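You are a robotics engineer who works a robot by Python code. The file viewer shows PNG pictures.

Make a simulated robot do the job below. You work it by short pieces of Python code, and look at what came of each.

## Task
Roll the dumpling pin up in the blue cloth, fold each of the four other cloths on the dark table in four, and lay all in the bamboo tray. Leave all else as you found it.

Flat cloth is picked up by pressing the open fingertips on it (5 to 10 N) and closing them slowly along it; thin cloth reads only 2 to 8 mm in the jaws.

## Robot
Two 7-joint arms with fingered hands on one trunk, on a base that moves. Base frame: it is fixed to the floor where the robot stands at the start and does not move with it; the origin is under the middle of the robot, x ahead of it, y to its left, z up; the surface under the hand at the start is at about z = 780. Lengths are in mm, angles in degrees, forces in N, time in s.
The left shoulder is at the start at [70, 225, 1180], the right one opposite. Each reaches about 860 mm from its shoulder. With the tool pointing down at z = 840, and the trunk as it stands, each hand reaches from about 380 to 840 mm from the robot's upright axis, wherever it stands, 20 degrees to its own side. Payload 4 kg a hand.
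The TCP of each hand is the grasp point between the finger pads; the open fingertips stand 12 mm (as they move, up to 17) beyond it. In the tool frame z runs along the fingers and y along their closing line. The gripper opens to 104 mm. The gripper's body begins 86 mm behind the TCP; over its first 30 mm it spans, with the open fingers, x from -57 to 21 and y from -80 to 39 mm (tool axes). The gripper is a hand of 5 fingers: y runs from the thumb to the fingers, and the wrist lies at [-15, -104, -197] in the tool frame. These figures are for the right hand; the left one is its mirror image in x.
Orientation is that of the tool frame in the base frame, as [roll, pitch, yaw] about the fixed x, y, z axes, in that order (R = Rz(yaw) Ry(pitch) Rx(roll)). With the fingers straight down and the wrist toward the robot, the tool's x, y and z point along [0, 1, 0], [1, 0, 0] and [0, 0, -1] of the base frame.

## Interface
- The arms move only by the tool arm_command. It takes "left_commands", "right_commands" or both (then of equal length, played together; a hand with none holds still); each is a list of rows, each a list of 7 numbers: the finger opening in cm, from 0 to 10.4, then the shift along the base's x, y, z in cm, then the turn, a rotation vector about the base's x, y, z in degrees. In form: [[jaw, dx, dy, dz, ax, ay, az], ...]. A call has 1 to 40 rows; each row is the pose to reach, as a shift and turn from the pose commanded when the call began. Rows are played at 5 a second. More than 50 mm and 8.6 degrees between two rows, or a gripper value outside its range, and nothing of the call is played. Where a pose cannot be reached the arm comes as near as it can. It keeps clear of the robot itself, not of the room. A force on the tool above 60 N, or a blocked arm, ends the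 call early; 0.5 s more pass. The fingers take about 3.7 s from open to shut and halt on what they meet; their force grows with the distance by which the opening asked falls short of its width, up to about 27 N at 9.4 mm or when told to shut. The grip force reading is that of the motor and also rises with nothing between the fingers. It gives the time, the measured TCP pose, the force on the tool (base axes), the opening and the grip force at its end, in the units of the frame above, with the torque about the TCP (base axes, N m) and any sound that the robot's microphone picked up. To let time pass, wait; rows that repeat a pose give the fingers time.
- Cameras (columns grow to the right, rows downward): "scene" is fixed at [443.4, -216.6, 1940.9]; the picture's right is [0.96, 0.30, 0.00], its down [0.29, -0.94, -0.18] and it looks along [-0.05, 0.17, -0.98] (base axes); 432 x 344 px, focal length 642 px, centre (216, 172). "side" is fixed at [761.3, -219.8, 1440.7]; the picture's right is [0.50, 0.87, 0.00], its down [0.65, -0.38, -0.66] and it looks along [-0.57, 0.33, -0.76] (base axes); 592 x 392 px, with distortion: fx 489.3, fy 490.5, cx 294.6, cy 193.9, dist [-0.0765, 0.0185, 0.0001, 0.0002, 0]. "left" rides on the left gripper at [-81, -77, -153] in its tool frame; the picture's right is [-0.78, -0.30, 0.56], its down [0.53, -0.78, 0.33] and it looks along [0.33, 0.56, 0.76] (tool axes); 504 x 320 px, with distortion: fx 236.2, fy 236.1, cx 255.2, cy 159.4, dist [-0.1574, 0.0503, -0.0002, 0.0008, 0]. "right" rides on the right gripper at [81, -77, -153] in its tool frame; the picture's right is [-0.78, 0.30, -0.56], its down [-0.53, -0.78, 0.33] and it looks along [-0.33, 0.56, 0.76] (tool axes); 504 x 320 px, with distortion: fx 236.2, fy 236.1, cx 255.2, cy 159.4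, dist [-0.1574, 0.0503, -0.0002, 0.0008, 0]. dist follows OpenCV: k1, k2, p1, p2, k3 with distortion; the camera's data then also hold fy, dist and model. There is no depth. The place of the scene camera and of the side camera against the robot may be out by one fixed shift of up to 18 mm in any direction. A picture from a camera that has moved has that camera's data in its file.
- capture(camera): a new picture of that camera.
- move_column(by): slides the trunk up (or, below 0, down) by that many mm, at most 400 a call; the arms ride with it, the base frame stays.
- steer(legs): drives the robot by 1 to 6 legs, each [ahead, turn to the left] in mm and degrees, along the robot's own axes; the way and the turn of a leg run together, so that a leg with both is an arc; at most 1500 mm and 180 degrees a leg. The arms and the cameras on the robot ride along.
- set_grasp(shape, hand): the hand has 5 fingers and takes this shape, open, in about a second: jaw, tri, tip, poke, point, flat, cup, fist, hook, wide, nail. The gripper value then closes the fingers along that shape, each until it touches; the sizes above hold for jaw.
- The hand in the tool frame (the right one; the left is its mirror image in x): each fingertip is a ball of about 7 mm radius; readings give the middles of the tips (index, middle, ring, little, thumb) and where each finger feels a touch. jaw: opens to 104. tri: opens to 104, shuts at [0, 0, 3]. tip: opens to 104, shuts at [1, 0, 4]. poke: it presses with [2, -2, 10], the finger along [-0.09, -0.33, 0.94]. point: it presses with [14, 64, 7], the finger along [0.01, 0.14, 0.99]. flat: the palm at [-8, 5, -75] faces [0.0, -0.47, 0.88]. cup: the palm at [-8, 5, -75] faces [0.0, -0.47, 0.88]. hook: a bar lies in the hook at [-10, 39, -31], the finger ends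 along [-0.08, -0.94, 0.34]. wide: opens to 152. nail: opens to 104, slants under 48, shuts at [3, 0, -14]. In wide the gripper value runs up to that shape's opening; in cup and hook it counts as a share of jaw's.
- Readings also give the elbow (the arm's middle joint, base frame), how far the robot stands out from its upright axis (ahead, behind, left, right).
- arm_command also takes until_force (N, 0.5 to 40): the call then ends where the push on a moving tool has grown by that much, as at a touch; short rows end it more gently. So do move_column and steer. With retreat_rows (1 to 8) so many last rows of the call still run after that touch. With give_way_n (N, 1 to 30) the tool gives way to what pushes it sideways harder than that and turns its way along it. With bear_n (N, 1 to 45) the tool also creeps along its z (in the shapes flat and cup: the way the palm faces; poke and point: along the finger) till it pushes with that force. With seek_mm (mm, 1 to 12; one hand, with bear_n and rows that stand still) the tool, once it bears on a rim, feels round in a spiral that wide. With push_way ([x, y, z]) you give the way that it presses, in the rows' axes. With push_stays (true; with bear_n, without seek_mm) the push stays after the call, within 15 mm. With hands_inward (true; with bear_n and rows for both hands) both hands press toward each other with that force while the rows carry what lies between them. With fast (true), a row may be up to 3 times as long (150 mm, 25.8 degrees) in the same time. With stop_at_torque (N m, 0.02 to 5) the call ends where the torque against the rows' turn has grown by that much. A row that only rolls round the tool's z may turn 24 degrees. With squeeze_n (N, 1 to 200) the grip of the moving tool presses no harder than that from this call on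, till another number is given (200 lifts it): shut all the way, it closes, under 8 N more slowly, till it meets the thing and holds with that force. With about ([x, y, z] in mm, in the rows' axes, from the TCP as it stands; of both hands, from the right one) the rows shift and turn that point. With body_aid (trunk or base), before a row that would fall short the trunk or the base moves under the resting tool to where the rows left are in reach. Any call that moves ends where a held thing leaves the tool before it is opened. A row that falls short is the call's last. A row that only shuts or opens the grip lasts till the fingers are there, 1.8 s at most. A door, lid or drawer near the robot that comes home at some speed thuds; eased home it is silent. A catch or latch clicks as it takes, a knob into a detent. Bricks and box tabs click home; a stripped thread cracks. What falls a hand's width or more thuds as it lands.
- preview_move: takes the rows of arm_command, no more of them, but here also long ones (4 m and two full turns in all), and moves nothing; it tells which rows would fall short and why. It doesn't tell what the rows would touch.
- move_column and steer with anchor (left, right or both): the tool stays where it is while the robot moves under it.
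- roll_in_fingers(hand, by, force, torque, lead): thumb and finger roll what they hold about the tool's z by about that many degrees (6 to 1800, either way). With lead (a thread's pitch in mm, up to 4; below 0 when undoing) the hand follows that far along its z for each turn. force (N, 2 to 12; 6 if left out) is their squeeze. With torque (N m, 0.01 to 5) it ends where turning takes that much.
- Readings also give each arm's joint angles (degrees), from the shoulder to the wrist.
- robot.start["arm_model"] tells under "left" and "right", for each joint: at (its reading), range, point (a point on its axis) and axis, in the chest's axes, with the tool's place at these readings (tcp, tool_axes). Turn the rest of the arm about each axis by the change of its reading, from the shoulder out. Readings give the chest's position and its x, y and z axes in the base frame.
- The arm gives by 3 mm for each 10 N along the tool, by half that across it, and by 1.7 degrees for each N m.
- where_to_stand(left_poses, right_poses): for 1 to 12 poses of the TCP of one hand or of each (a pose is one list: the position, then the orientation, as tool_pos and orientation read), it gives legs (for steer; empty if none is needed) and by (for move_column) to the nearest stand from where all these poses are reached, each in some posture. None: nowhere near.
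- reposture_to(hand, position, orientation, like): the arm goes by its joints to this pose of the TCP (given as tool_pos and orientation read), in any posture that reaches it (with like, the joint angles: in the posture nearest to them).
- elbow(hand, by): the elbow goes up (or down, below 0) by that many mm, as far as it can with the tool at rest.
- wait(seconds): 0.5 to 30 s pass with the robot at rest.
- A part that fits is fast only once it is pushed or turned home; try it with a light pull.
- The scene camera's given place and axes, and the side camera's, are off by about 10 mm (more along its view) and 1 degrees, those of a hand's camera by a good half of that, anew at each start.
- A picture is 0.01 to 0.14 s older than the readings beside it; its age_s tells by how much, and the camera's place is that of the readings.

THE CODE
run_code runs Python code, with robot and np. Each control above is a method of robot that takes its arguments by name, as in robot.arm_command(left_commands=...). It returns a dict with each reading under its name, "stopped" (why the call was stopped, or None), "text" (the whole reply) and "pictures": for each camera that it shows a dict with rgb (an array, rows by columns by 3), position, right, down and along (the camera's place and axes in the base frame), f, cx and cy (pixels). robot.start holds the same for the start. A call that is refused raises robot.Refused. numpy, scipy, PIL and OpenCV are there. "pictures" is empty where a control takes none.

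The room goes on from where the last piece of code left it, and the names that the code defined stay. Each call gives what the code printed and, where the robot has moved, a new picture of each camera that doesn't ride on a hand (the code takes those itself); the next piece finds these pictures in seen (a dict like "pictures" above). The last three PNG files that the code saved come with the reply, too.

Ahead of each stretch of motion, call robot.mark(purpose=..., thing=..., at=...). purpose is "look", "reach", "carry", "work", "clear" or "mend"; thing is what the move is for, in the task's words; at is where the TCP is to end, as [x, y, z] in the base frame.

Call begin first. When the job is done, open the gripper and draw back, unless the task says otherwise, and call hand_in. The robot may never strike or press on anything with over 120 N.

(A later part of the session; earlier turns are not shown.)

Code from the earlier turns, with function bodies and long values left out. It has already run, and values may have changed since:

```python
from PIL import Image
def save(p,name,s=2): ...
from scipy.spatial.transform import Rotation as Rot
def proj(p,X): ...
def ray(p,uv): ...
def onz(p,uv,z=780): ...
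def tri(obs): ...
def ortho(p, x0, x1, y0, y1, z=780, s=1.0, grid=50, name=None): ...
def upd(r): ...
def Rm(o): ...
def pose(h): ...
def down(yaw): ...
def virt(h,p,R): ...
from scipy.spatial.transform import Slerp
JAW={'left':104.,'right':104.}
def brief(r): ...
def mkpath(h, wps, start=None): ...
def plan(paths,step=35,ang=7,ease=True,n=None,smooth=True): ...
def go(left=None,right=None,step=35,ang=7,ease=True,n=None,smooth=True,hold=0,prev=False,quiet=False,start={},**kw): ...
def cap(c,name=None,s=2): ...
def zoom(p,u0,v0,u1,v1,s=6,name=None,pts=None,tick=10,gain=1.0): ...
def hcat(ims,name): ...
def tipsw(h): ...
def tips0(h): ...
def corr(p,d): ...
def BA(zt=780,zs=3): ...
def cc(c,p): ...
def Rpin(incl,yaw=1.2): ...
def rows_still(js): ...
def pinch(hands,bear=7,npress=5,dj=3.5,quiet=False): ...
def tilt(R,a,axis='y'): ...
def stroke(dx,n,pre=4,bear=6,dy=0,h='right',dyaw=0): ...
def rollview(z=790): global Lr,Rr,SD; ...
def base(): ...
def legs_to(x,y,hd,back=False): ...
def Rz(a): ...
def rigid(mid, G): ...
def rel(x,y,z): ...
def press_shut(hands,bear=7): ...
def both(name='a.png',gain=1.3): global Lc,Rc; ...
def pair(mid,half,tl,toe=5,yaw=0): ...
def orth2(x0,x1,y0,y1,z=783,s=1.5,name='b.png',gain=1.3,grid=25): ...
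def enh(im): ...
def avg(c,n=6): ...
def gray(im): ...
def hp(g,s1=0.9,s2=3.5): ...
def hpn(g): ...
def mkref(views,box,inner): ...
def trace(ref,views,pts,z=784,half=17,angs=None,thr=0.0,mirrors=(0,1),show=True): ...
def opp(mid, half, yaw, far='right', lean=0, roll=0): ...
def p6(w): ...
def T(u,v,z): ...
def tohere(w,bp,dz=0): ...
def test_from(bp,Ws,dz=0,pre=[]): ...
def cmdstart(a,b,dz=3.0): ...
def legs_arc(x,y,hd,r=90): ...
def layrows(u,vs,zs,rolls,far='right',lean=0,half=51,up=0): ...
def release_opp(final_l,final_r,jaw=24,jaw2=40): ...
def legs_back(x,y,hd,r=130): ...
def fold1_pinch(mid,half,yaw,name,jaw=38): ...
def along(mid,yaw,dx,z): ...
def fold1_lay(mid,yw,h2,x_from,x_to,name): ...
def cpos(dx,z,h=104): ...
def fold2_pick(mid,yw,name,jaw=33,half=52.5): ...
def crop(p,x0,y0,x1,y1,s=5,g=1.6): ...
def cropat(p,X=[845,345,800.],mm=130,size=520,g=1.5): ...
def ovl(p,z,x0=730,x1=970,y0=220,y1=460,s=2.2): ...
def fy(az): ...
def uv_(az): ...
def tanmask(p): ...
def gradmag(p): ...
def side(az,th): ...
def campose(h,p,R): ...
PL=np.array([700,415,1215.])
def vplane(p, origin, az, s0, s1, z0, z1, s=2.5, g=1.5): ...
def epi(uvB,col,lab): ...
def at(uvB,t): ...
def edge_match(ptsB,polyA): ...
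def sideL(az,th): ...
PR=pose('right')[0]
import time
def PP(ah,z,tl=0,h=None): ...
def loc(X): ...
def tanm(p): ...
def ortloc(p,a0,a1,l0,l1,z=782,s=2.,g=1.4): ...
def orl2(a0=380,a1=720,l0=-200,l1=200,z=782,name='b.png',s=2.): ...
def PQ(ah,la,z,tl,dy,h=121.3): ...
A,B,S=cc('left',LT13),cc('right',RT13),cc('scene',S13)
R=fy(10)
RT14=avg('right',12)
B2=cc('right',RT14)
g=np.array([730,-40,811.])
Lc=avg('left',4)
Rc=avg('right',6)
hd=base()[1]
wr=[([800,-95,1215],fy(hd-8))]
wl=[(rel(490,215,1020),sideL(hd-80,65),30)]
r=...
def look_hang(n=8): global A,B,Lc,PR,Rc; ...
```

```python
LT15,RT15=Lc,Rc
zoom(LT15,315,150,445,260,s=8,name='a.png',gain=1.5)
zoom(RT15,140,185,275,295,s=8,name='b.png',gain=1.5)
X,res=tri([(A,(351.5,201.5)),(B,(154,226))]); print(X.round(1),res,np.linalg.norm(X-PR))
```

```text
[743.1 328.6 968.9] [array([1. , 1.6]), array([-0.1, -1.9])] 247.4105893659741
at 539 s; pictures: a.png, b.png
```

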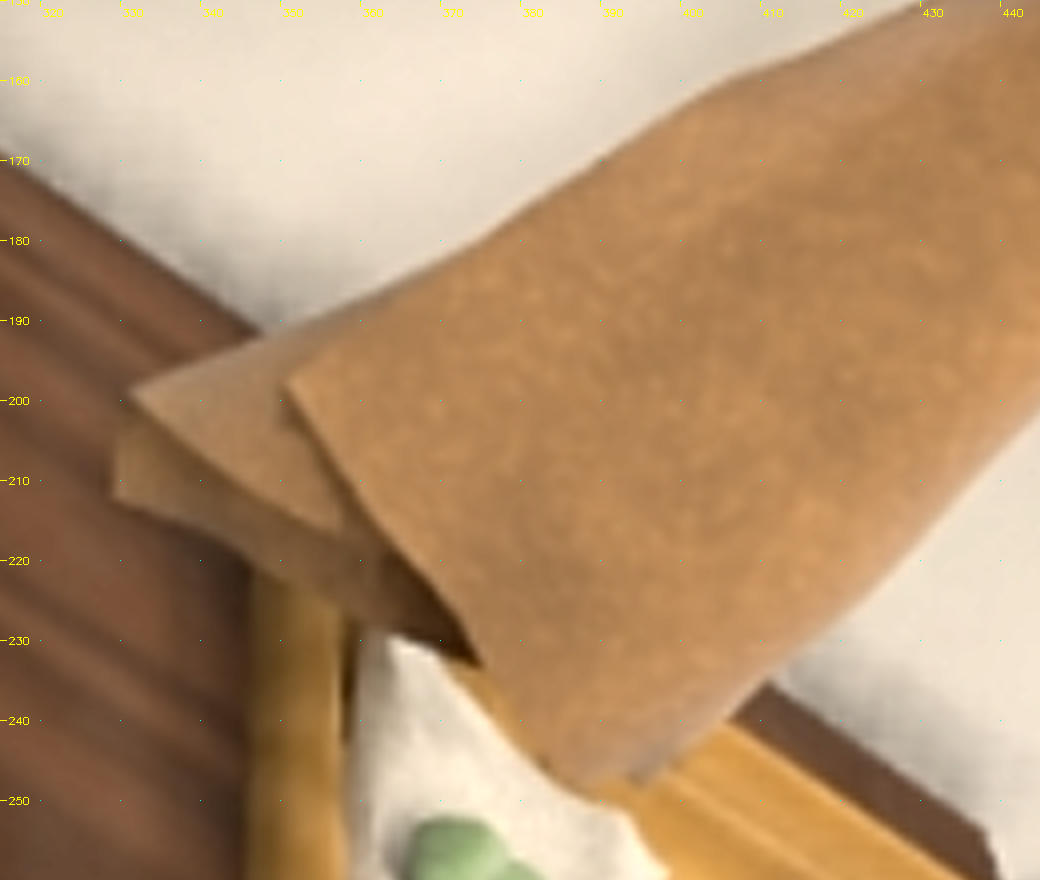

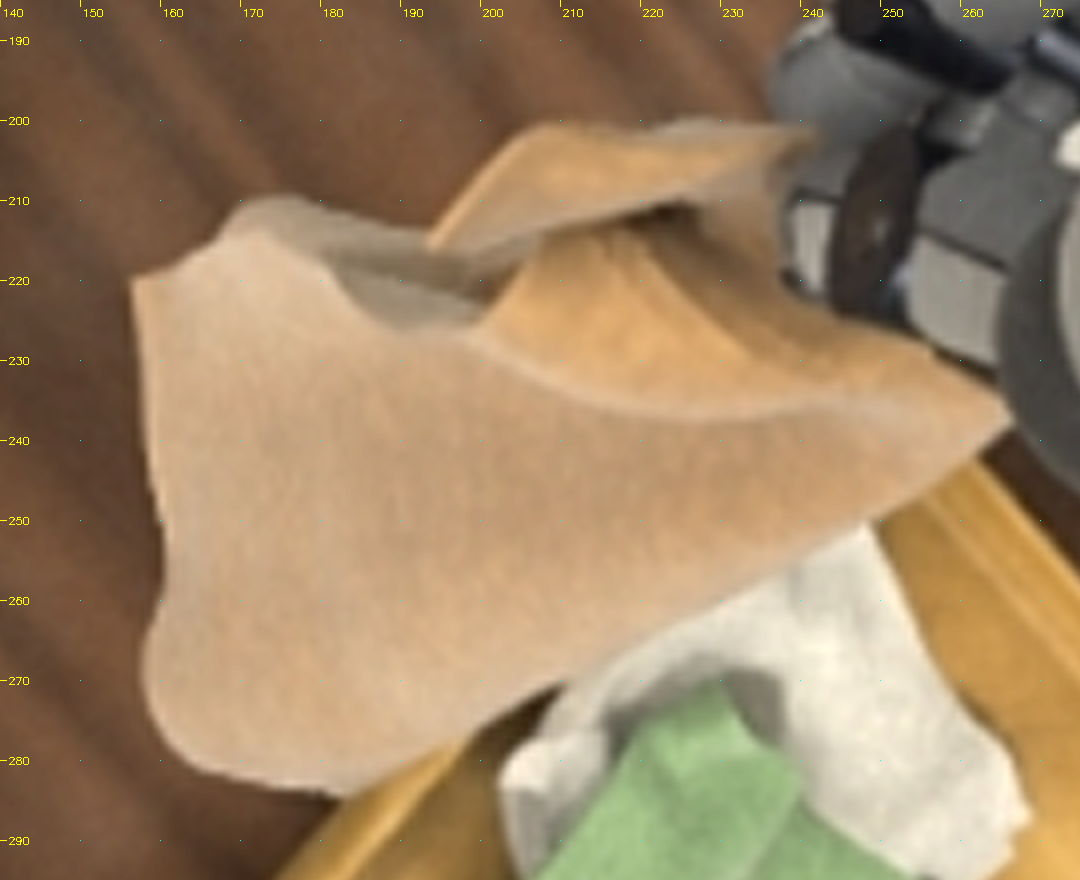

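```python
XD,res=tri([(A,(351,197.7)),(B,(156.7,220))]); print(XD.round(1),res,np.linalg.norm(XD-PR))
print('low'); edge_match([(157.5,230),(158.7,242),(160.5,255),(158,268),(165,281)],[(351,197.7),(358,209),(366,219),(375,233),(385,247),(390,249)])
print('up'); edge_match([(162,218.5),(167,215),(172,214),(180,219),(190,226)],[(351,197.7),(360,190),(375,179),(390,169),(403,161),(430,150),(450,143)])
for t in (400,410,420,430,440,450,460):
    X=A['position']+t*ray(A,(331.5,198.5))[0]; print(t,X.round(),np.linalg.norm(X-PR).round(),proj(B,X).round())
```

```text
[751.  332.  969.7] [array([0.4, 0.6]), array([-0.1, -0.7])] 246.5691109487496
low
(157.5, 230) [742.  317.7 967.6] 0.0
(158.7, 242) [731.7 302.1 968.1] 0.1
(160.5, 255) [721.7 284.6 966.1] 0.1
(158, 268) [706.2 272.6 968.5] 0.1
(165, 281) [701.6 250.5 968.6] 0.1
up
(162, 218.5) [ 721.5  334.5 1114. ] 0.1
(167, 215) [761.9 328.1 992. ] 0.0
(172, 214) [767.1 324.8 998.4] 0.0
(180, 219) [ 734.3  322.8 1119. ] 0.0
(190, 226) [ 735.9  311.3 1125.2] 5.1
400 [748. 355. 949.] 270.0 [144. 211.]
410 [755. 352. 944.] 275.0 [148. 210.]
420 [762. 348. 938.] 280.0 [152. 210.]
430 [770. 344. 933.] 285.0 [157. 210.]
440 [777. 340. 928.] 290.0 [161. 209.]
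450 [785. 336. 922.] 296.0 [165. 209.]
460 [792. 332. 917.] 301.0 [168. 209.]
at 539 s; pictures: none, as the robot has not moved
```

```python
R=sideL(240,62); zd=R.apply([0,0,1]); g=np.array([747,316,984.])-3*zd
pg=g-55*zd; print(pg)
wl=[([715,440,1030],sideL(275,62),28),(g-95*zd+[-8,4,0],sideL(246,62),27),(pg,R,27)]
r=go(left=wl,prev=True)
if 'every row is in reach' in r['text']:
    robot.mark(purpose='mend',thing='tan cloth: take a true corner',at=g.round().tolist())
    go(left=wl,step=22,ang=6)
time.sleep(1)
Lc=avg('left',8);Rc=avg('right',8); A,B=cc('left',Lc),cc('right',Rc)
tips=np.array([[-6,20.5,4],[11,20.5,4],[0,-21,3],[0,0,3]])
print(proj(A,XD),proj(B,XD))
zoom(Lc,210,110,390,280,s=6,name='a.png',gain=1.5,pts=proj(A,g+R.apply(tips)))
zoom(Rc,100,140,275,295,s=6,name='b.png',gain=1.5,pts=proj(B,g+R.apply(tips)))
```

```text
[ 772.60548019  360.34999265 1011.22935064]
12 rows: every row is in reach
t=542.9 stopped=None
 L [771.8, 360.3, 1010.8] [180.0, 61.9, 60.1] F=[-1.5, 0.3, 0.4] open=26.7 grip=0.0
 R [756.8, 305.8, 1215.0] [-179.9, 0.0, 113.5] F=[-0.9, -0.2, -0.4] open=0.0 grip=27.0
  left joints allow a turn about the tool's z of: [0.0, -90.0]
[259.27394638 225.86789626] [156.44310959 219.19250536]
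at 544 s; pictures: scene, side, a.png, b.png
```

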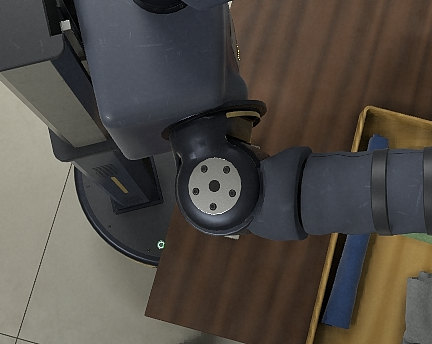

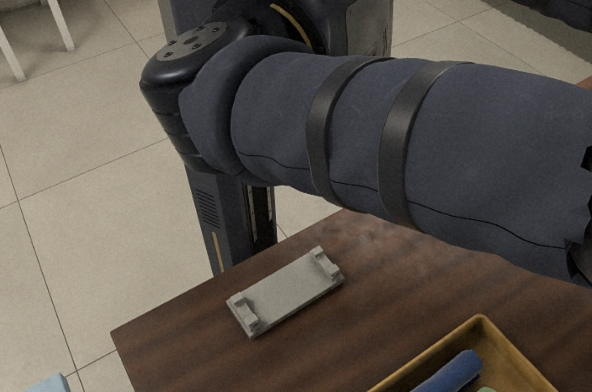

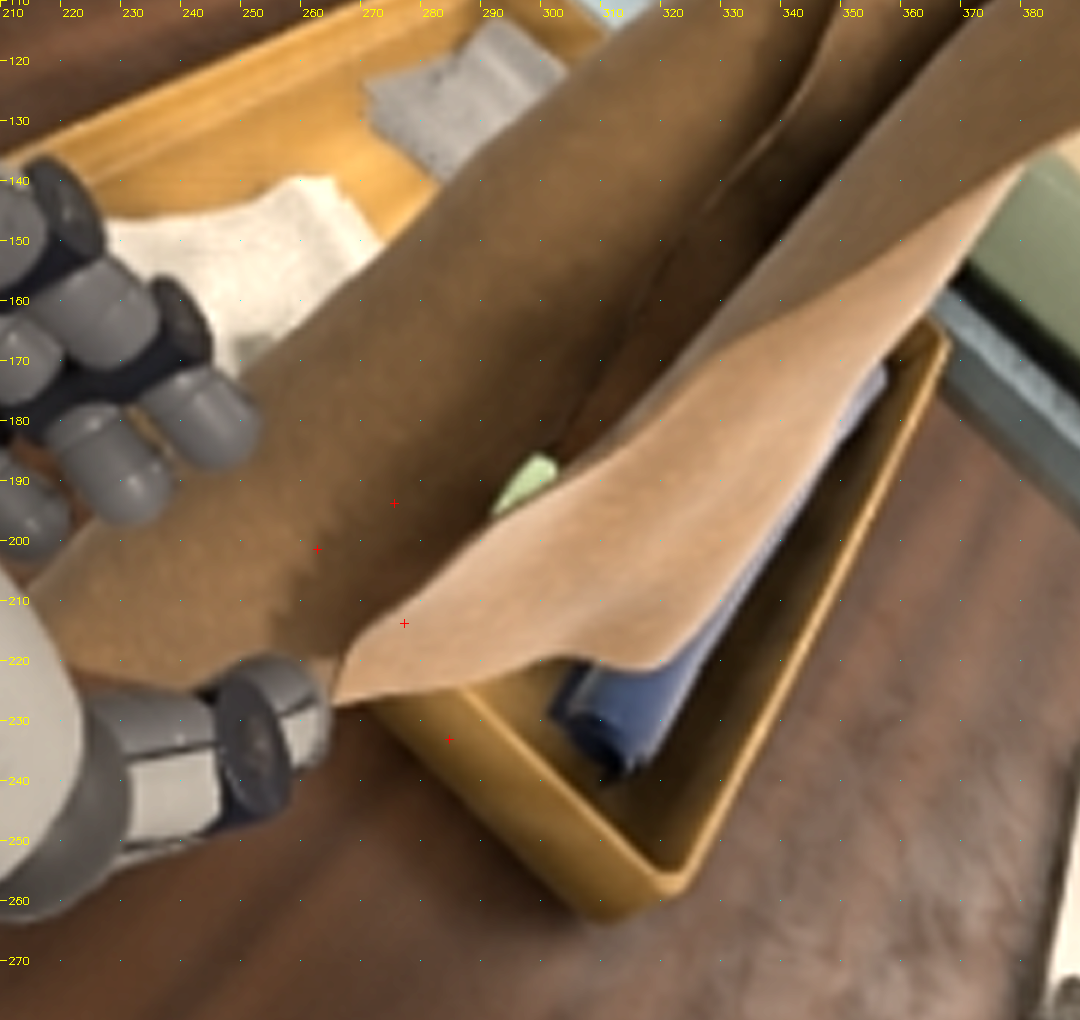

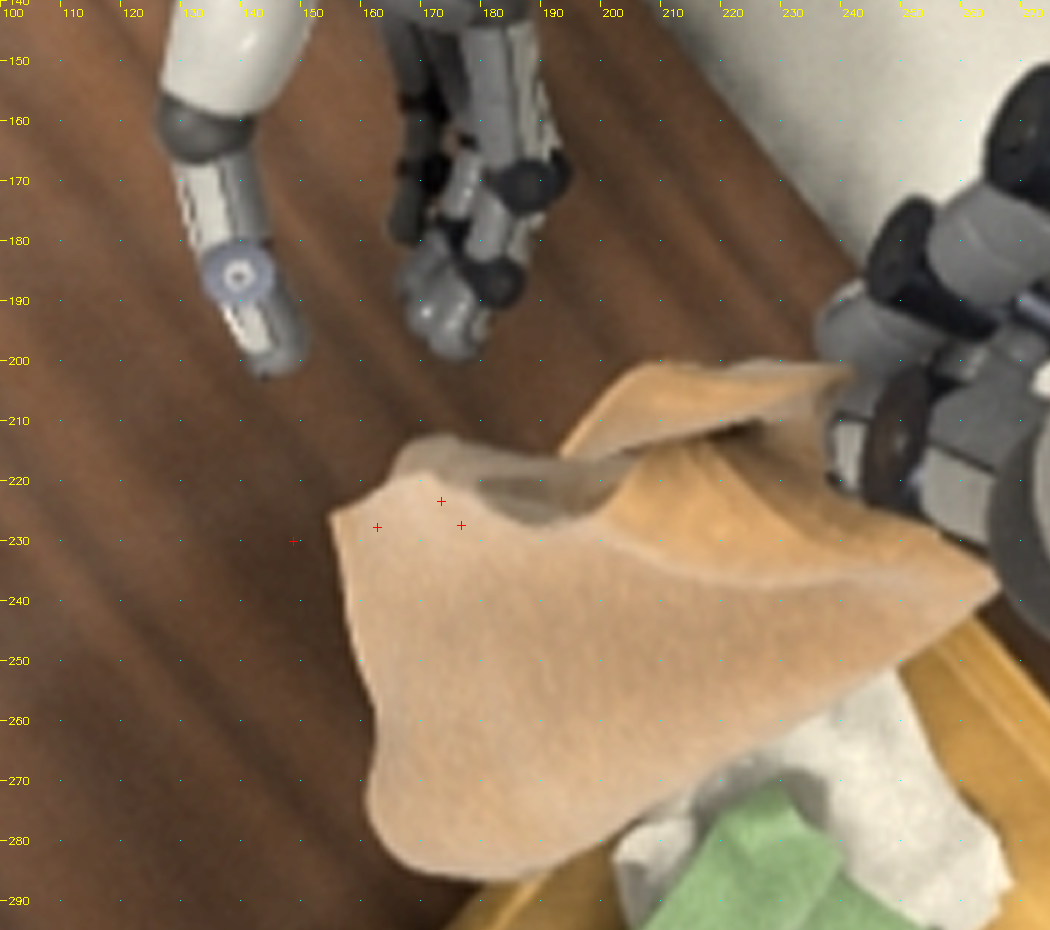

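```python
XD2,res=tri([(A,(265.5,227.3)),(B,(155,226))]); print(XD2.round(1),res)
edge_match([(157,238),(160,250)],[(265.5,227.3),(280,225),(295,221.5),(305,219),(318,222)])
edge_match([(160,223.5),(165,220.5)],[(265.5,227.3),(269,217),(280,209),(292,197),(310,186)])
g=np.array([747,316,985.])+(XD2-XD)-3*zd; print(g)
go(left=[(g,R,27)],step=13)
time.sleep(.7)
Lc=avg('left',4);Rc=avg('right',4); A,B=cc('left',Lc),cc('right',Rc)
zoom(Lc,200,130,350,270,s=6,name='a.png',gain=1.5,pts=proj(A,pose('left')[0]+R.apply([[0,0,3]])))
zoom(Rc,100,140,275,295,s=6,name='b.png',gain=1.5)
```

```text
[744.6 324.4 965.4] [array([0.4, 1. ]), array([ 0.6, -0.2])]
(157, 238) [730.4 310.  985.7] 0.0
(160, 250) [723.  293.2 984.3] 0.0
(160, 223.5) [749.5 323.5 976.4] 0.1
(165, 220.5) [ 748.8  324.5 1013.9] 0.1
[741.92704137 310.74673291 982.05630565]
t=545.1 stopped=None
 L [742.8, 310.9, 982.1] [180.0, 61.9, 60.1] F=[0.8, -0.9, 2.0] open=26.7 grip=0.2
 R [756.8, 305.8, 1214.6] [-179.9, 0.0, 113.5] F=[-0.6, -0.1, -1.5] open=0.0 grip=26.9
  left joints allow a turn about the tool's z of: [30.0, -120.0]
at 545 s; pictures: scene, side, a.png, b.png
```

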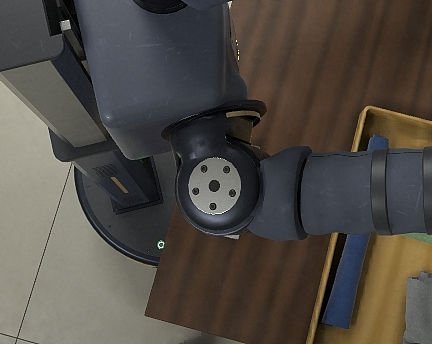

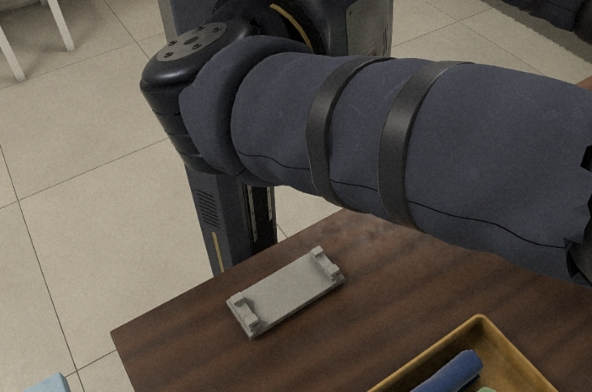

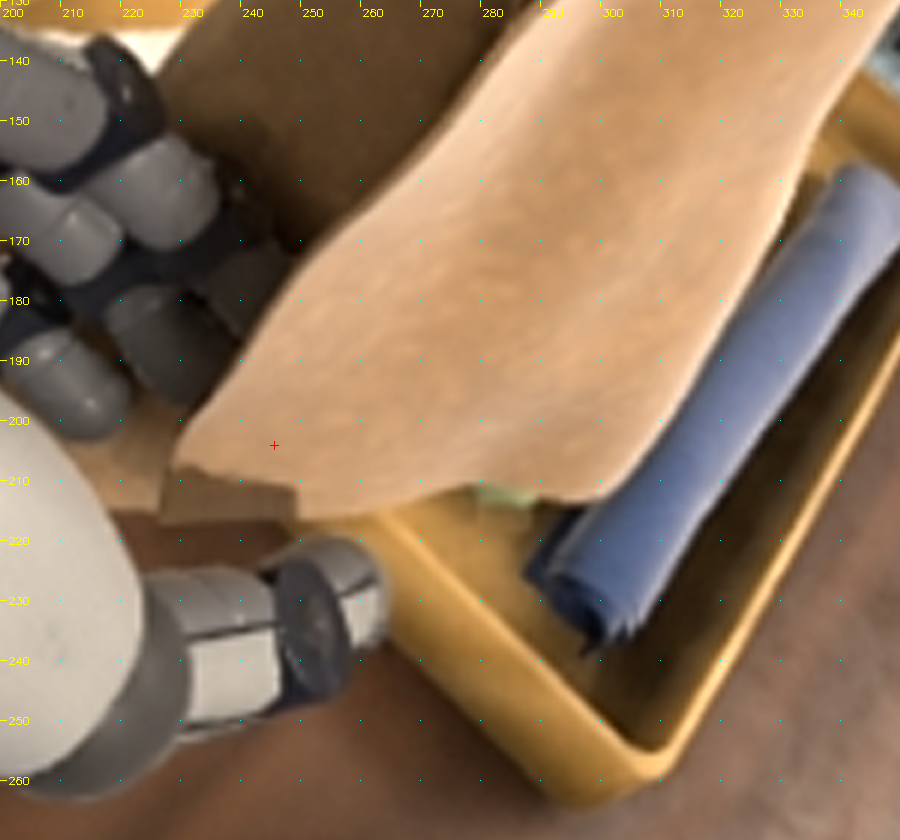

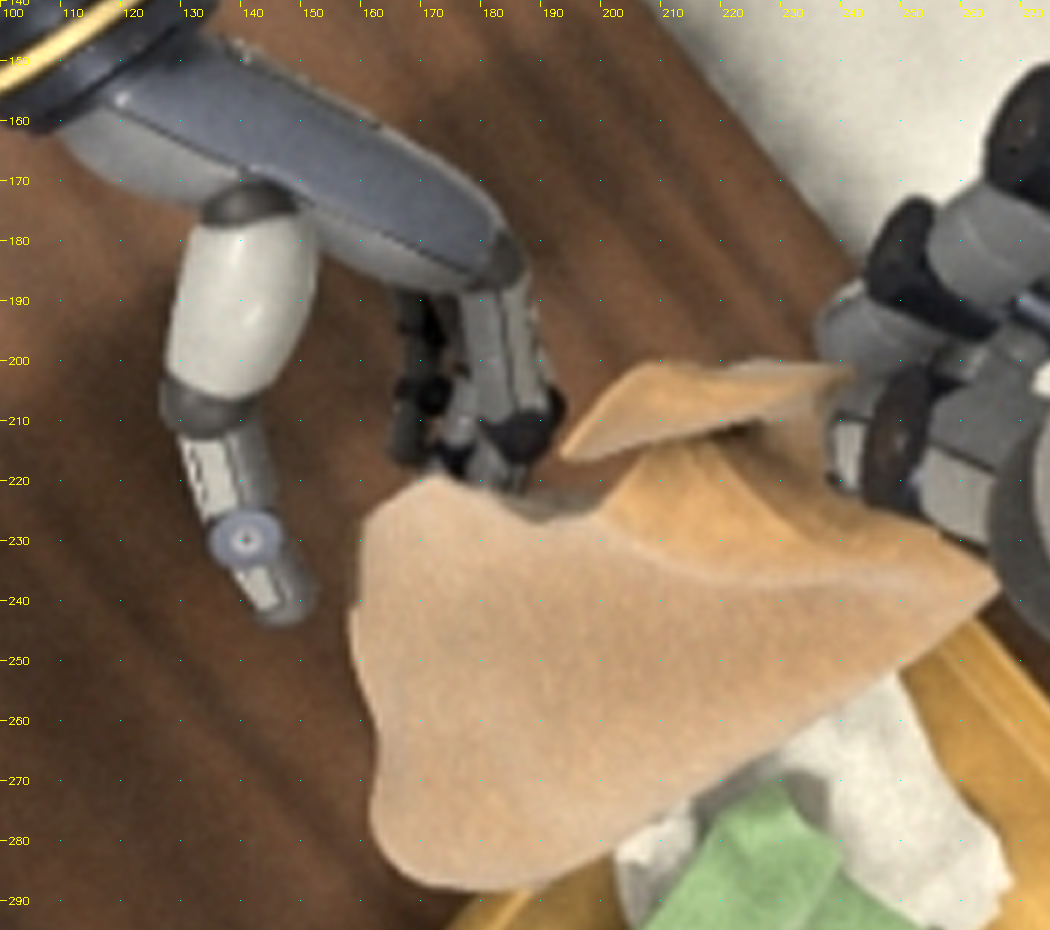

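```python
r=upd(robot.arm_command(left_commands=rows_still([0,0]),squeeze_n=200)); JAW['left']=0.; brief(r)
hd=base()[1]
if r['left_finger_force']>20:
    a0,b0=pose('left'),pose('right'); print(np.linalg.norm(a0[0]-b0[0]))
    wl=[(rel(535,10,1065),sideL(hd-158,35)),(rel(525,45,1175),sideL(hd-178,5))]
    wr=[(rel(535,-115,1185),fy(hd)),(rel(520,-150,1115),side(hd+90,10))]
    rows=plan({'left':mkpath('left',wl),'right':mkpath('right',wr)},step=17,ang=6)
    dd=np.linalg.norm((a0[0]+rows['left'][:,1:4]*10)-(b0[0]+rows['right'][:,1:4]*10),axis=1); print(dd.round())
    wl2=[(rel(522,48,1200),sideL(hd-190,0)),(rel(520,50,1215),sideL(hd-200,0))]
    wr2=[(rel(520,-205,1095),side(hd+88,25),30),(rel(490,-215,1015),side(hd+82,65),30)]
    r=go(left=wl+wl2,right=wr+wr2,prev=True)
    if 'every row is in reach' in r['text'] and dd.max()<234:
        robot.mark(purpose='mend',thing='tan cloth: hang it from the true corner',at=wl2[-1][0].round().tolist())
        go(left=wl,right=wr,step=17,ang=6)
        both()
```

```text
t=547.5 stopped=None
 L [742.7, 311.2, 982.4] [180.0, 61.9, 60.1] F=[1.0, -0.7, 2.4] open=0.0 grip=27.4
 R [756.7, 305.9, 1214.8] [-179.9, 0.0, 113.5] F=[-0.6, -0.1, -1.6] open=0.0 grip=26.7
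  left joints allow a turn about the tool's z of: [30.0, -120.0]
232.88162228909346
[225. 210. 198. 188. 181. 174. 169. 167. 168. 172. 178. 187. 198. 204.]
19 rows: every row is in reach
t=551.1 stopped=None
 L [693.8, 362.5, 1174.9] [-179.8, 5.2, 33.2] F=[-0.7, -1.1, -1.6] open=0.0 grip=26.5
 R [791.7, 193.6, 1115.2] [-180.0, -10.1, 121.4] F=[-1.9, 0.8, 1.8] open=0.0 grip=27.1
  left joints allow a turn about the tool's z of: [50.0, -190.0]
  right joints allow a turn about the tool's z of: [140.0, -210.0]
at 552 s; pictures: scene, side, a.png
```

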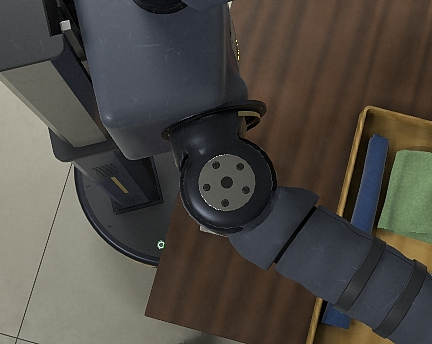

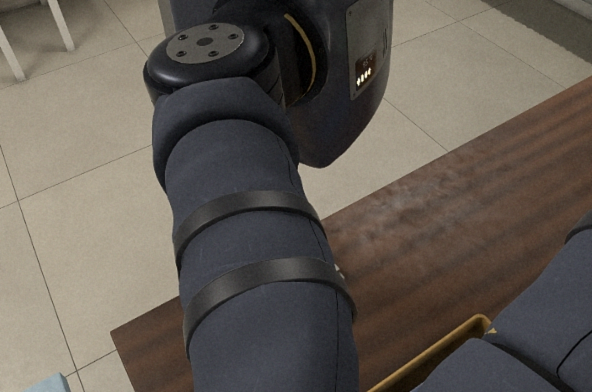

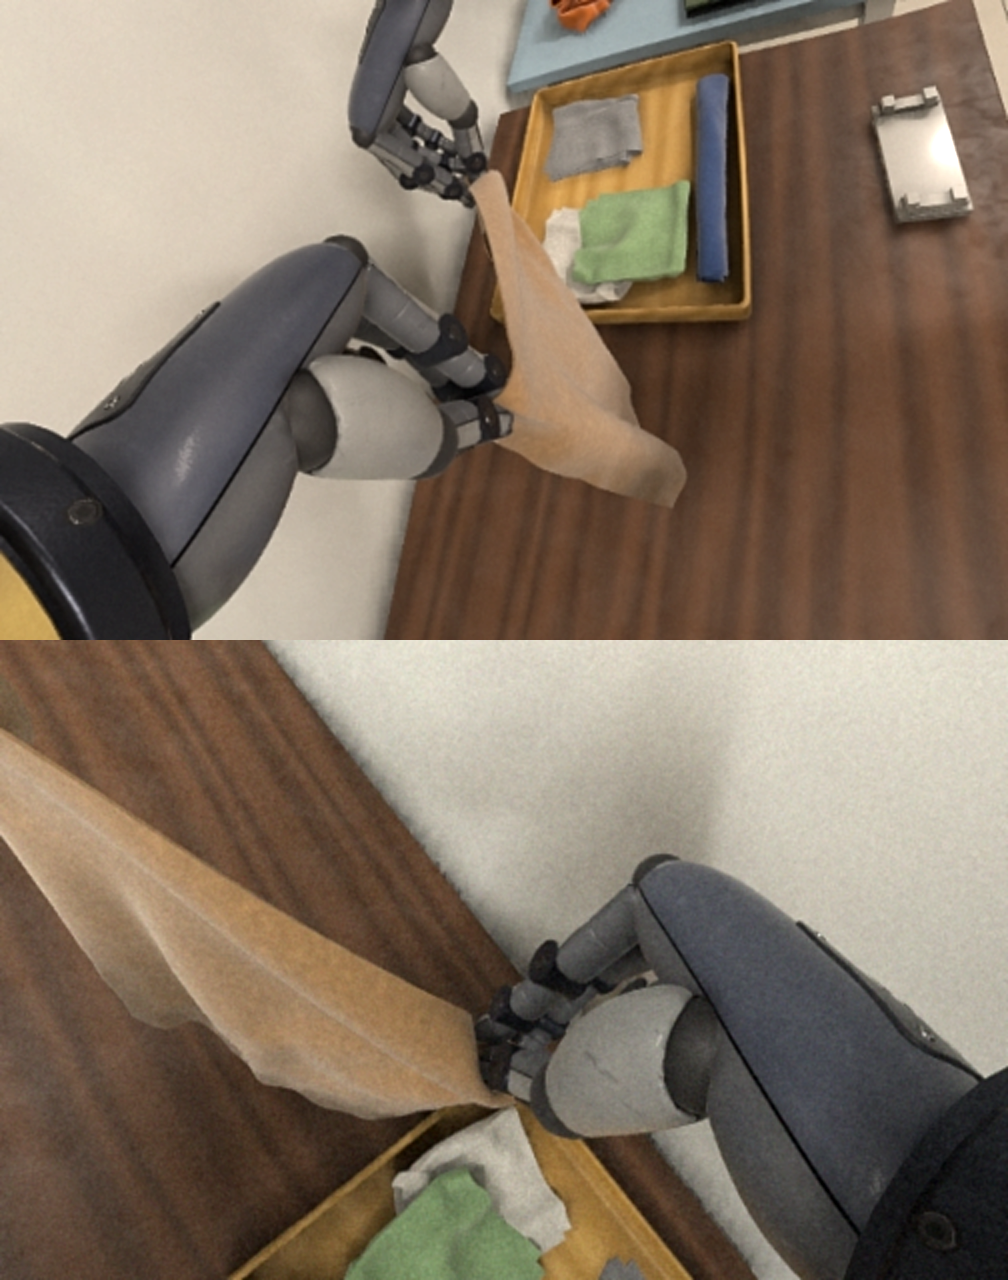

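```python
pr,Rr=pose('right')
robot.mark(purpose='mend',thing='tan cloth: take the neighbouring corner',at=rel(545,20,975).round().tolist())
go(right=[(pr,None,30)],left=[(pose('left')[0]+[0,0,6],None,0)],n=2,hold=2,ease=False,quiet=True)
go(left=wl2,right=wr2,step=20,ang=6)
time.sleep(2.5)
def look_hangR(n=8):
    global A,B,Lc,Rc,PL
    Lc=avg('left',n);Rc=avg('right',n); A,B=cc('left',Lc),cc('right',Rc); PL=pose('left')[0]
    azv=np.degrees(np.arctan2(*(PL-B['position'])[1::-1])); print('view az',azv)
    Image.fromarray(vplane(B,PL,azv-90,-130,130,810,1220,s=3,g=1.4)).save('b.png')
both(); look_hangR()
```

```text
t=556.6 stopped=None
 L [687.3, 364.3, 1215.4] [-179.8, 0.0, 11.5] F=[-1.6, -0.7, -1.7] open=0.0 grip=27.2
 R [800.7, 122.4, 1015.1] [180.0, -65.0, 113.3] F=[-1.6, 0.2, 0.5] open=30.6 grip=0.1
  left joints allow a turn about the tool's z of: [30.0, -210.0]
  right joints allow a turn about the tool's z of: [0.0, 0.0]
view az 103.01022245015061
at 564 s; pictures: scene, side, a.png, b.png
```

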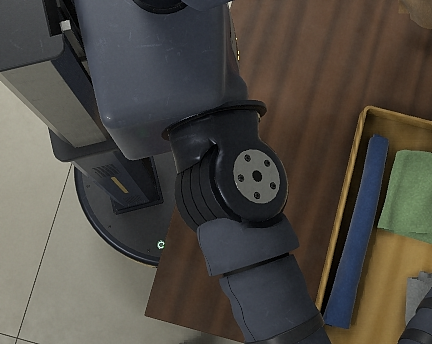

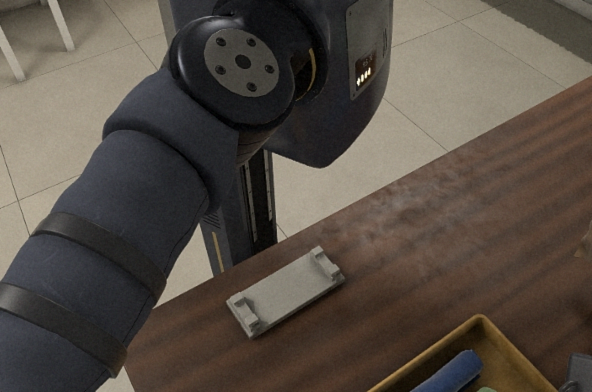

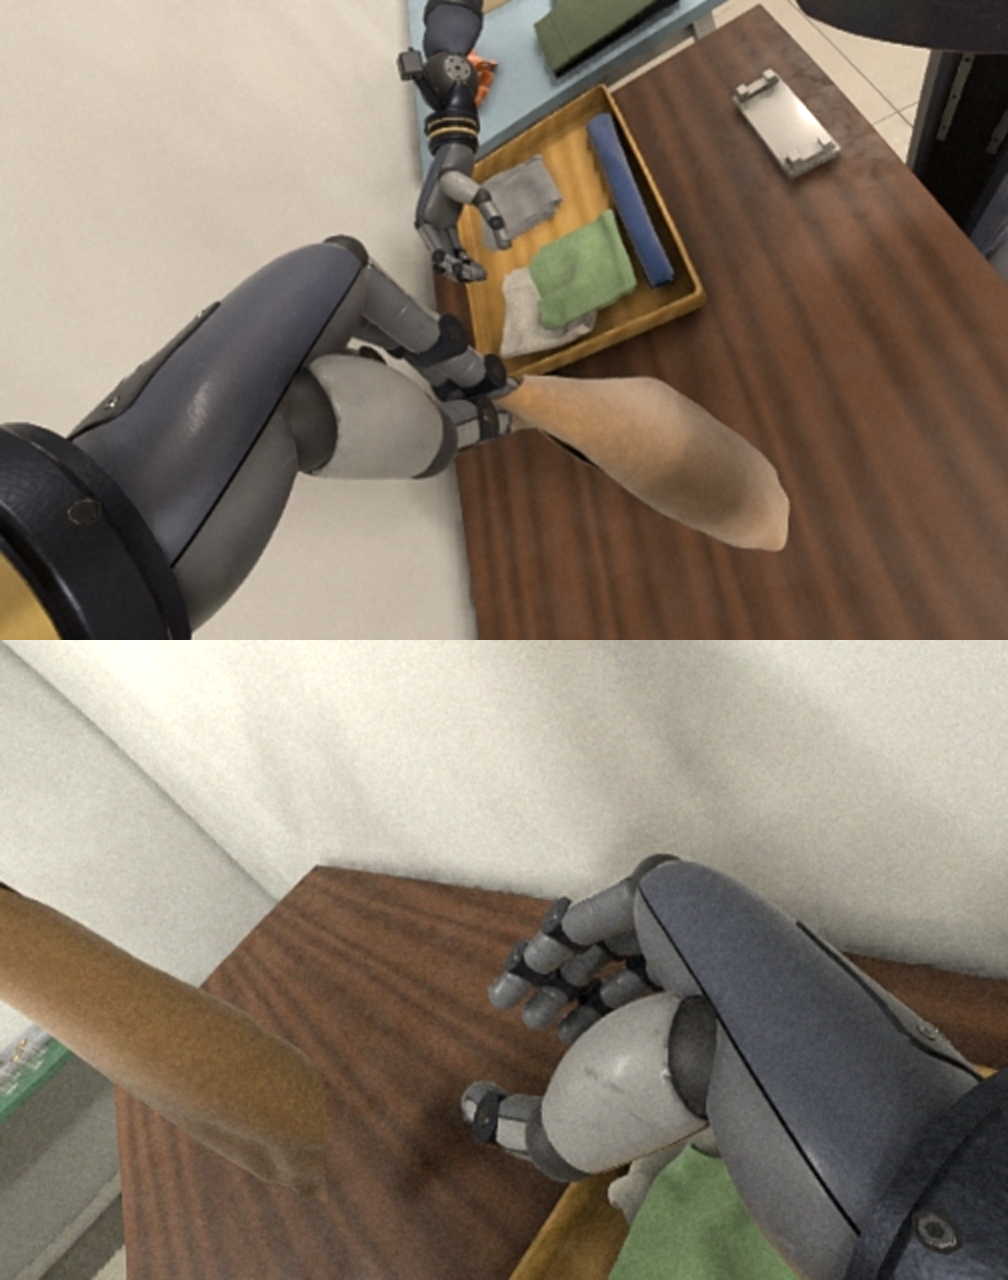

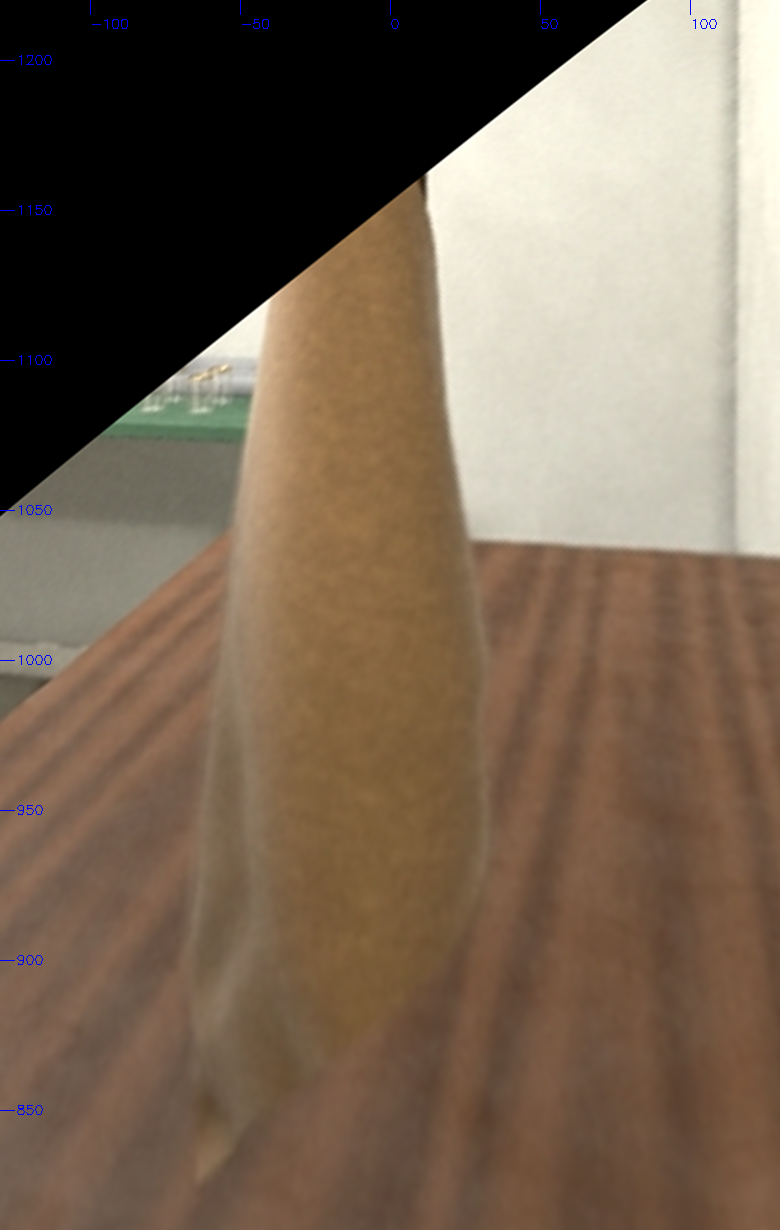

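```python
pl,Rl=pose('left')
R=fy(hd-100)*Rot.from_euler('y',62,degrees=True)
wl=[(rel(575,50,1215),R)]
r=go(left=wl,prev=True)
if 'every row is in reach' in r['text']:
    robot.mark(purpose='mend',thing='tan cloth: let the roll open',at=wl[0][0].round().tolist())
    go(left=wl,ang=5.5)
time.sleep(2.5)
both(); look_hangR()
```

```text
10 rows: every row is in reach
t=567.4 stopped=None
 L [734.4, 391.6, 1214.3] [179.8, -62.2, 21.5] F=[-3.5, 4.8, -2.1] open=0.0 grip=27.2
 R [800.2, 122.5, 1015.0] [180.0, -64.9, 113.3] F=[-0.6, 0.5, 1.4] open=30.6 grip=0.0
  left joints allow a turn about the tool's z of: [230.0, -160.0]
view az 95.44554648318831
at 571 s; pictures: scene, side, a.png, b.png
```

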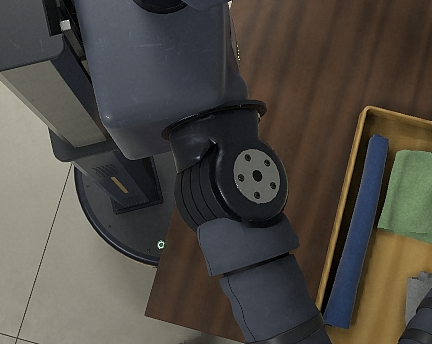

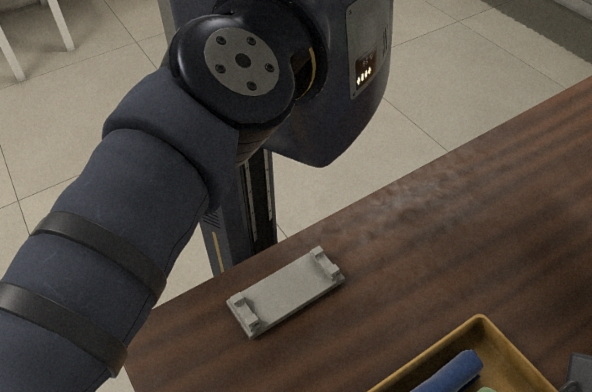

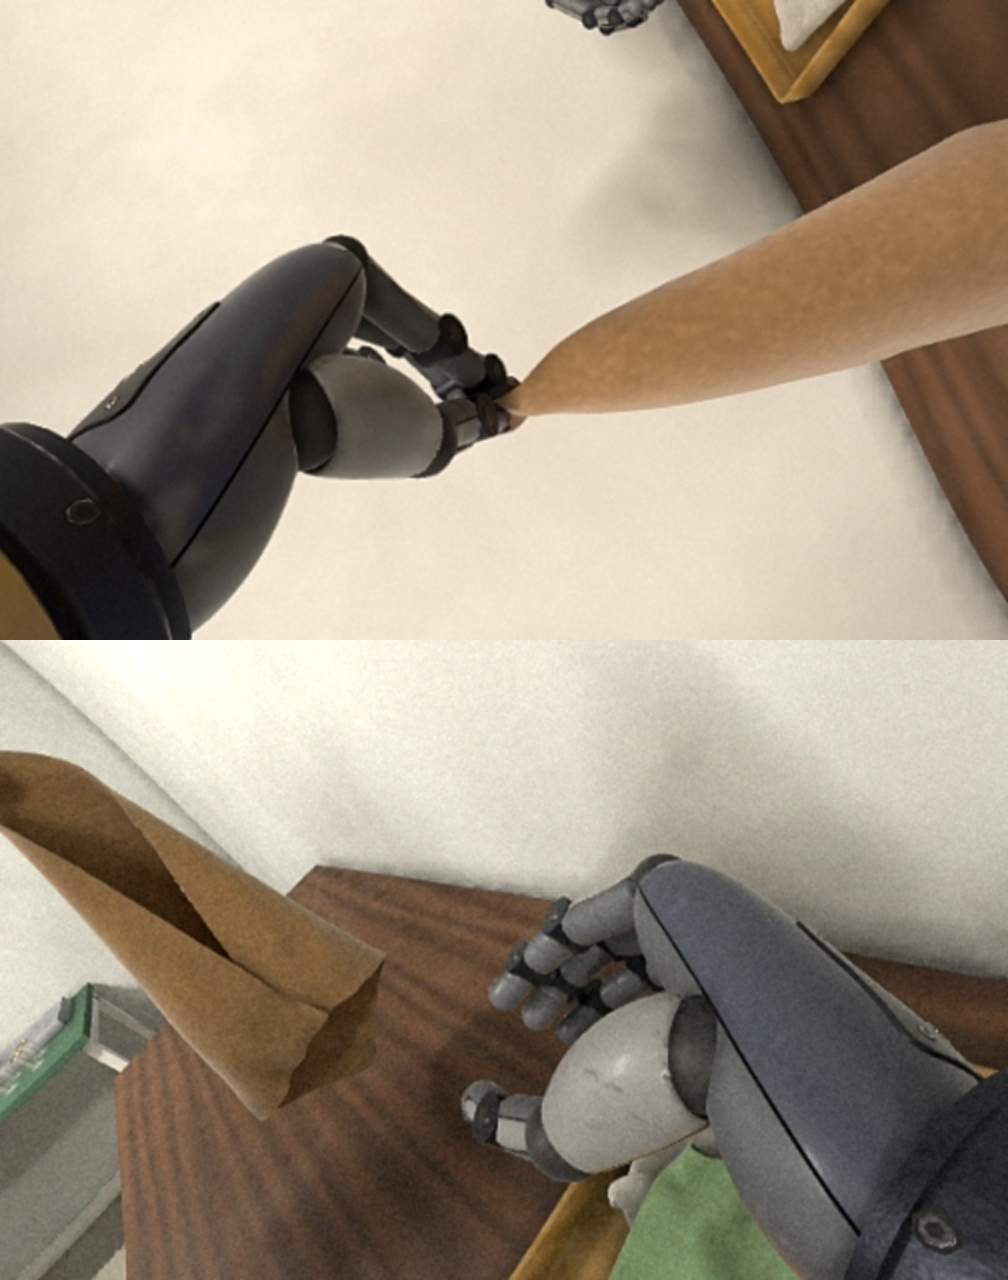

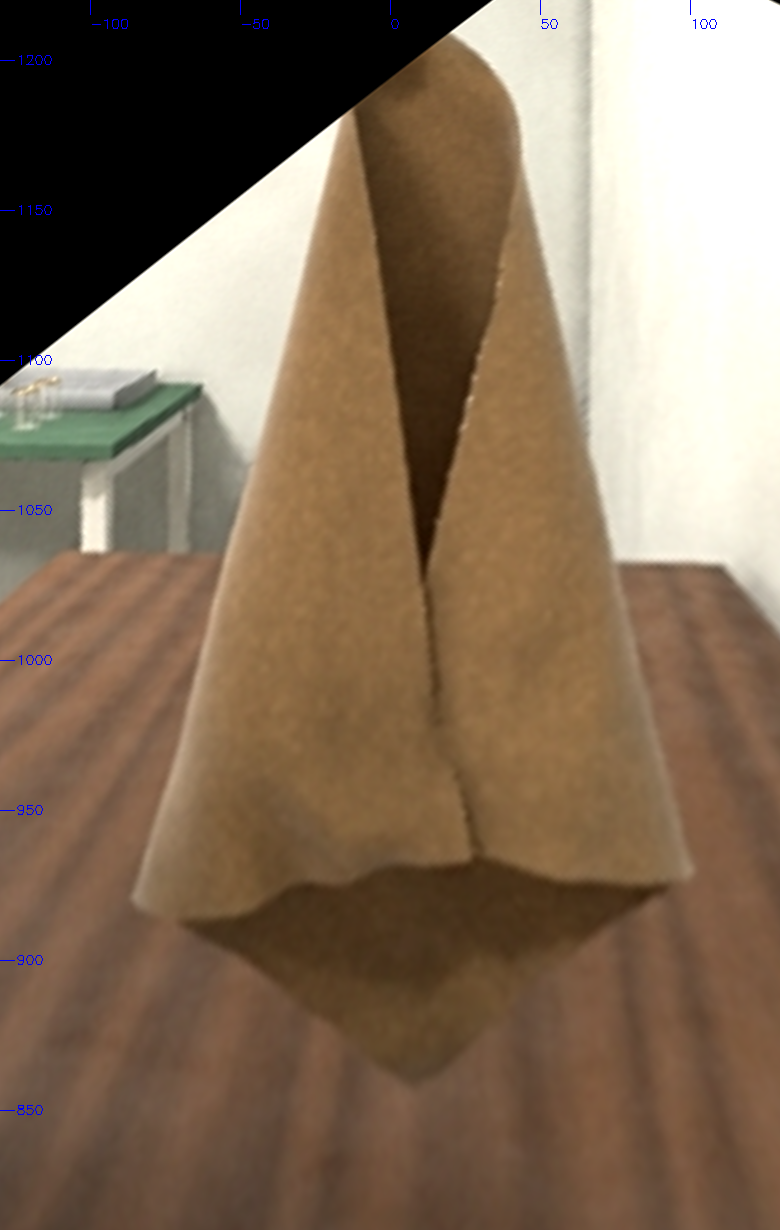

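```python
pl,Rl=pose('left')
Rn=Rz(-25)*Rot.from_rotvec(np.r_[uv_(21.5),0]*np.radians(-28))*Rl
wl=[(rel(550,55,1215),Slerp([0,1],Rot.concatenate([Rl,Rn]))(.5)),(rel(520,60,1215),Rn)]
Rr=side(hd+125,62); g0=rel(520,5,965); pg=g0-150*Rr.apply([0,0,1]); print(pg)
wr=[(rel(545,-170,1030),side(hd+103,63),28),(pg,Rr,27)]
r=go(left=wl,right=wr,prev=True)
if 'every row is in reach' in r['text']:
    robot.mark(purpose='mend',thing='tan cloth: take the neighbouring corner',at=g0.round().tolist())
    go(left=wl,right=wr,ang=4.5,step=20)
    time.sleep(2.5)
    both(); look_hangR()
```

```text
[ 832.45371598  272.55595416 1035.42073442]
8 rows: every row is in reach
t=573.2 stopped=None
 L [682.6, 373.3, 1215.2] [131.1, -51.3, 38.0] F=[-2.6, 5.0, -2.5] open=0.0 grip=27.1
 R [832.2, 272.8, 1036.1] [-179.6, -62.1, 156.2] F=[-2.3, 0.7, 1.3] open=29.4 grip=0.1
  left joints allow a turn about the tool's z of: [150.0, -80.0]
  right joints allow a turn about the tool's z of: [120.0, -50.0]
view az 135.1909355667282
at 576 s; pictures: scene, side, a.png, b.png
```

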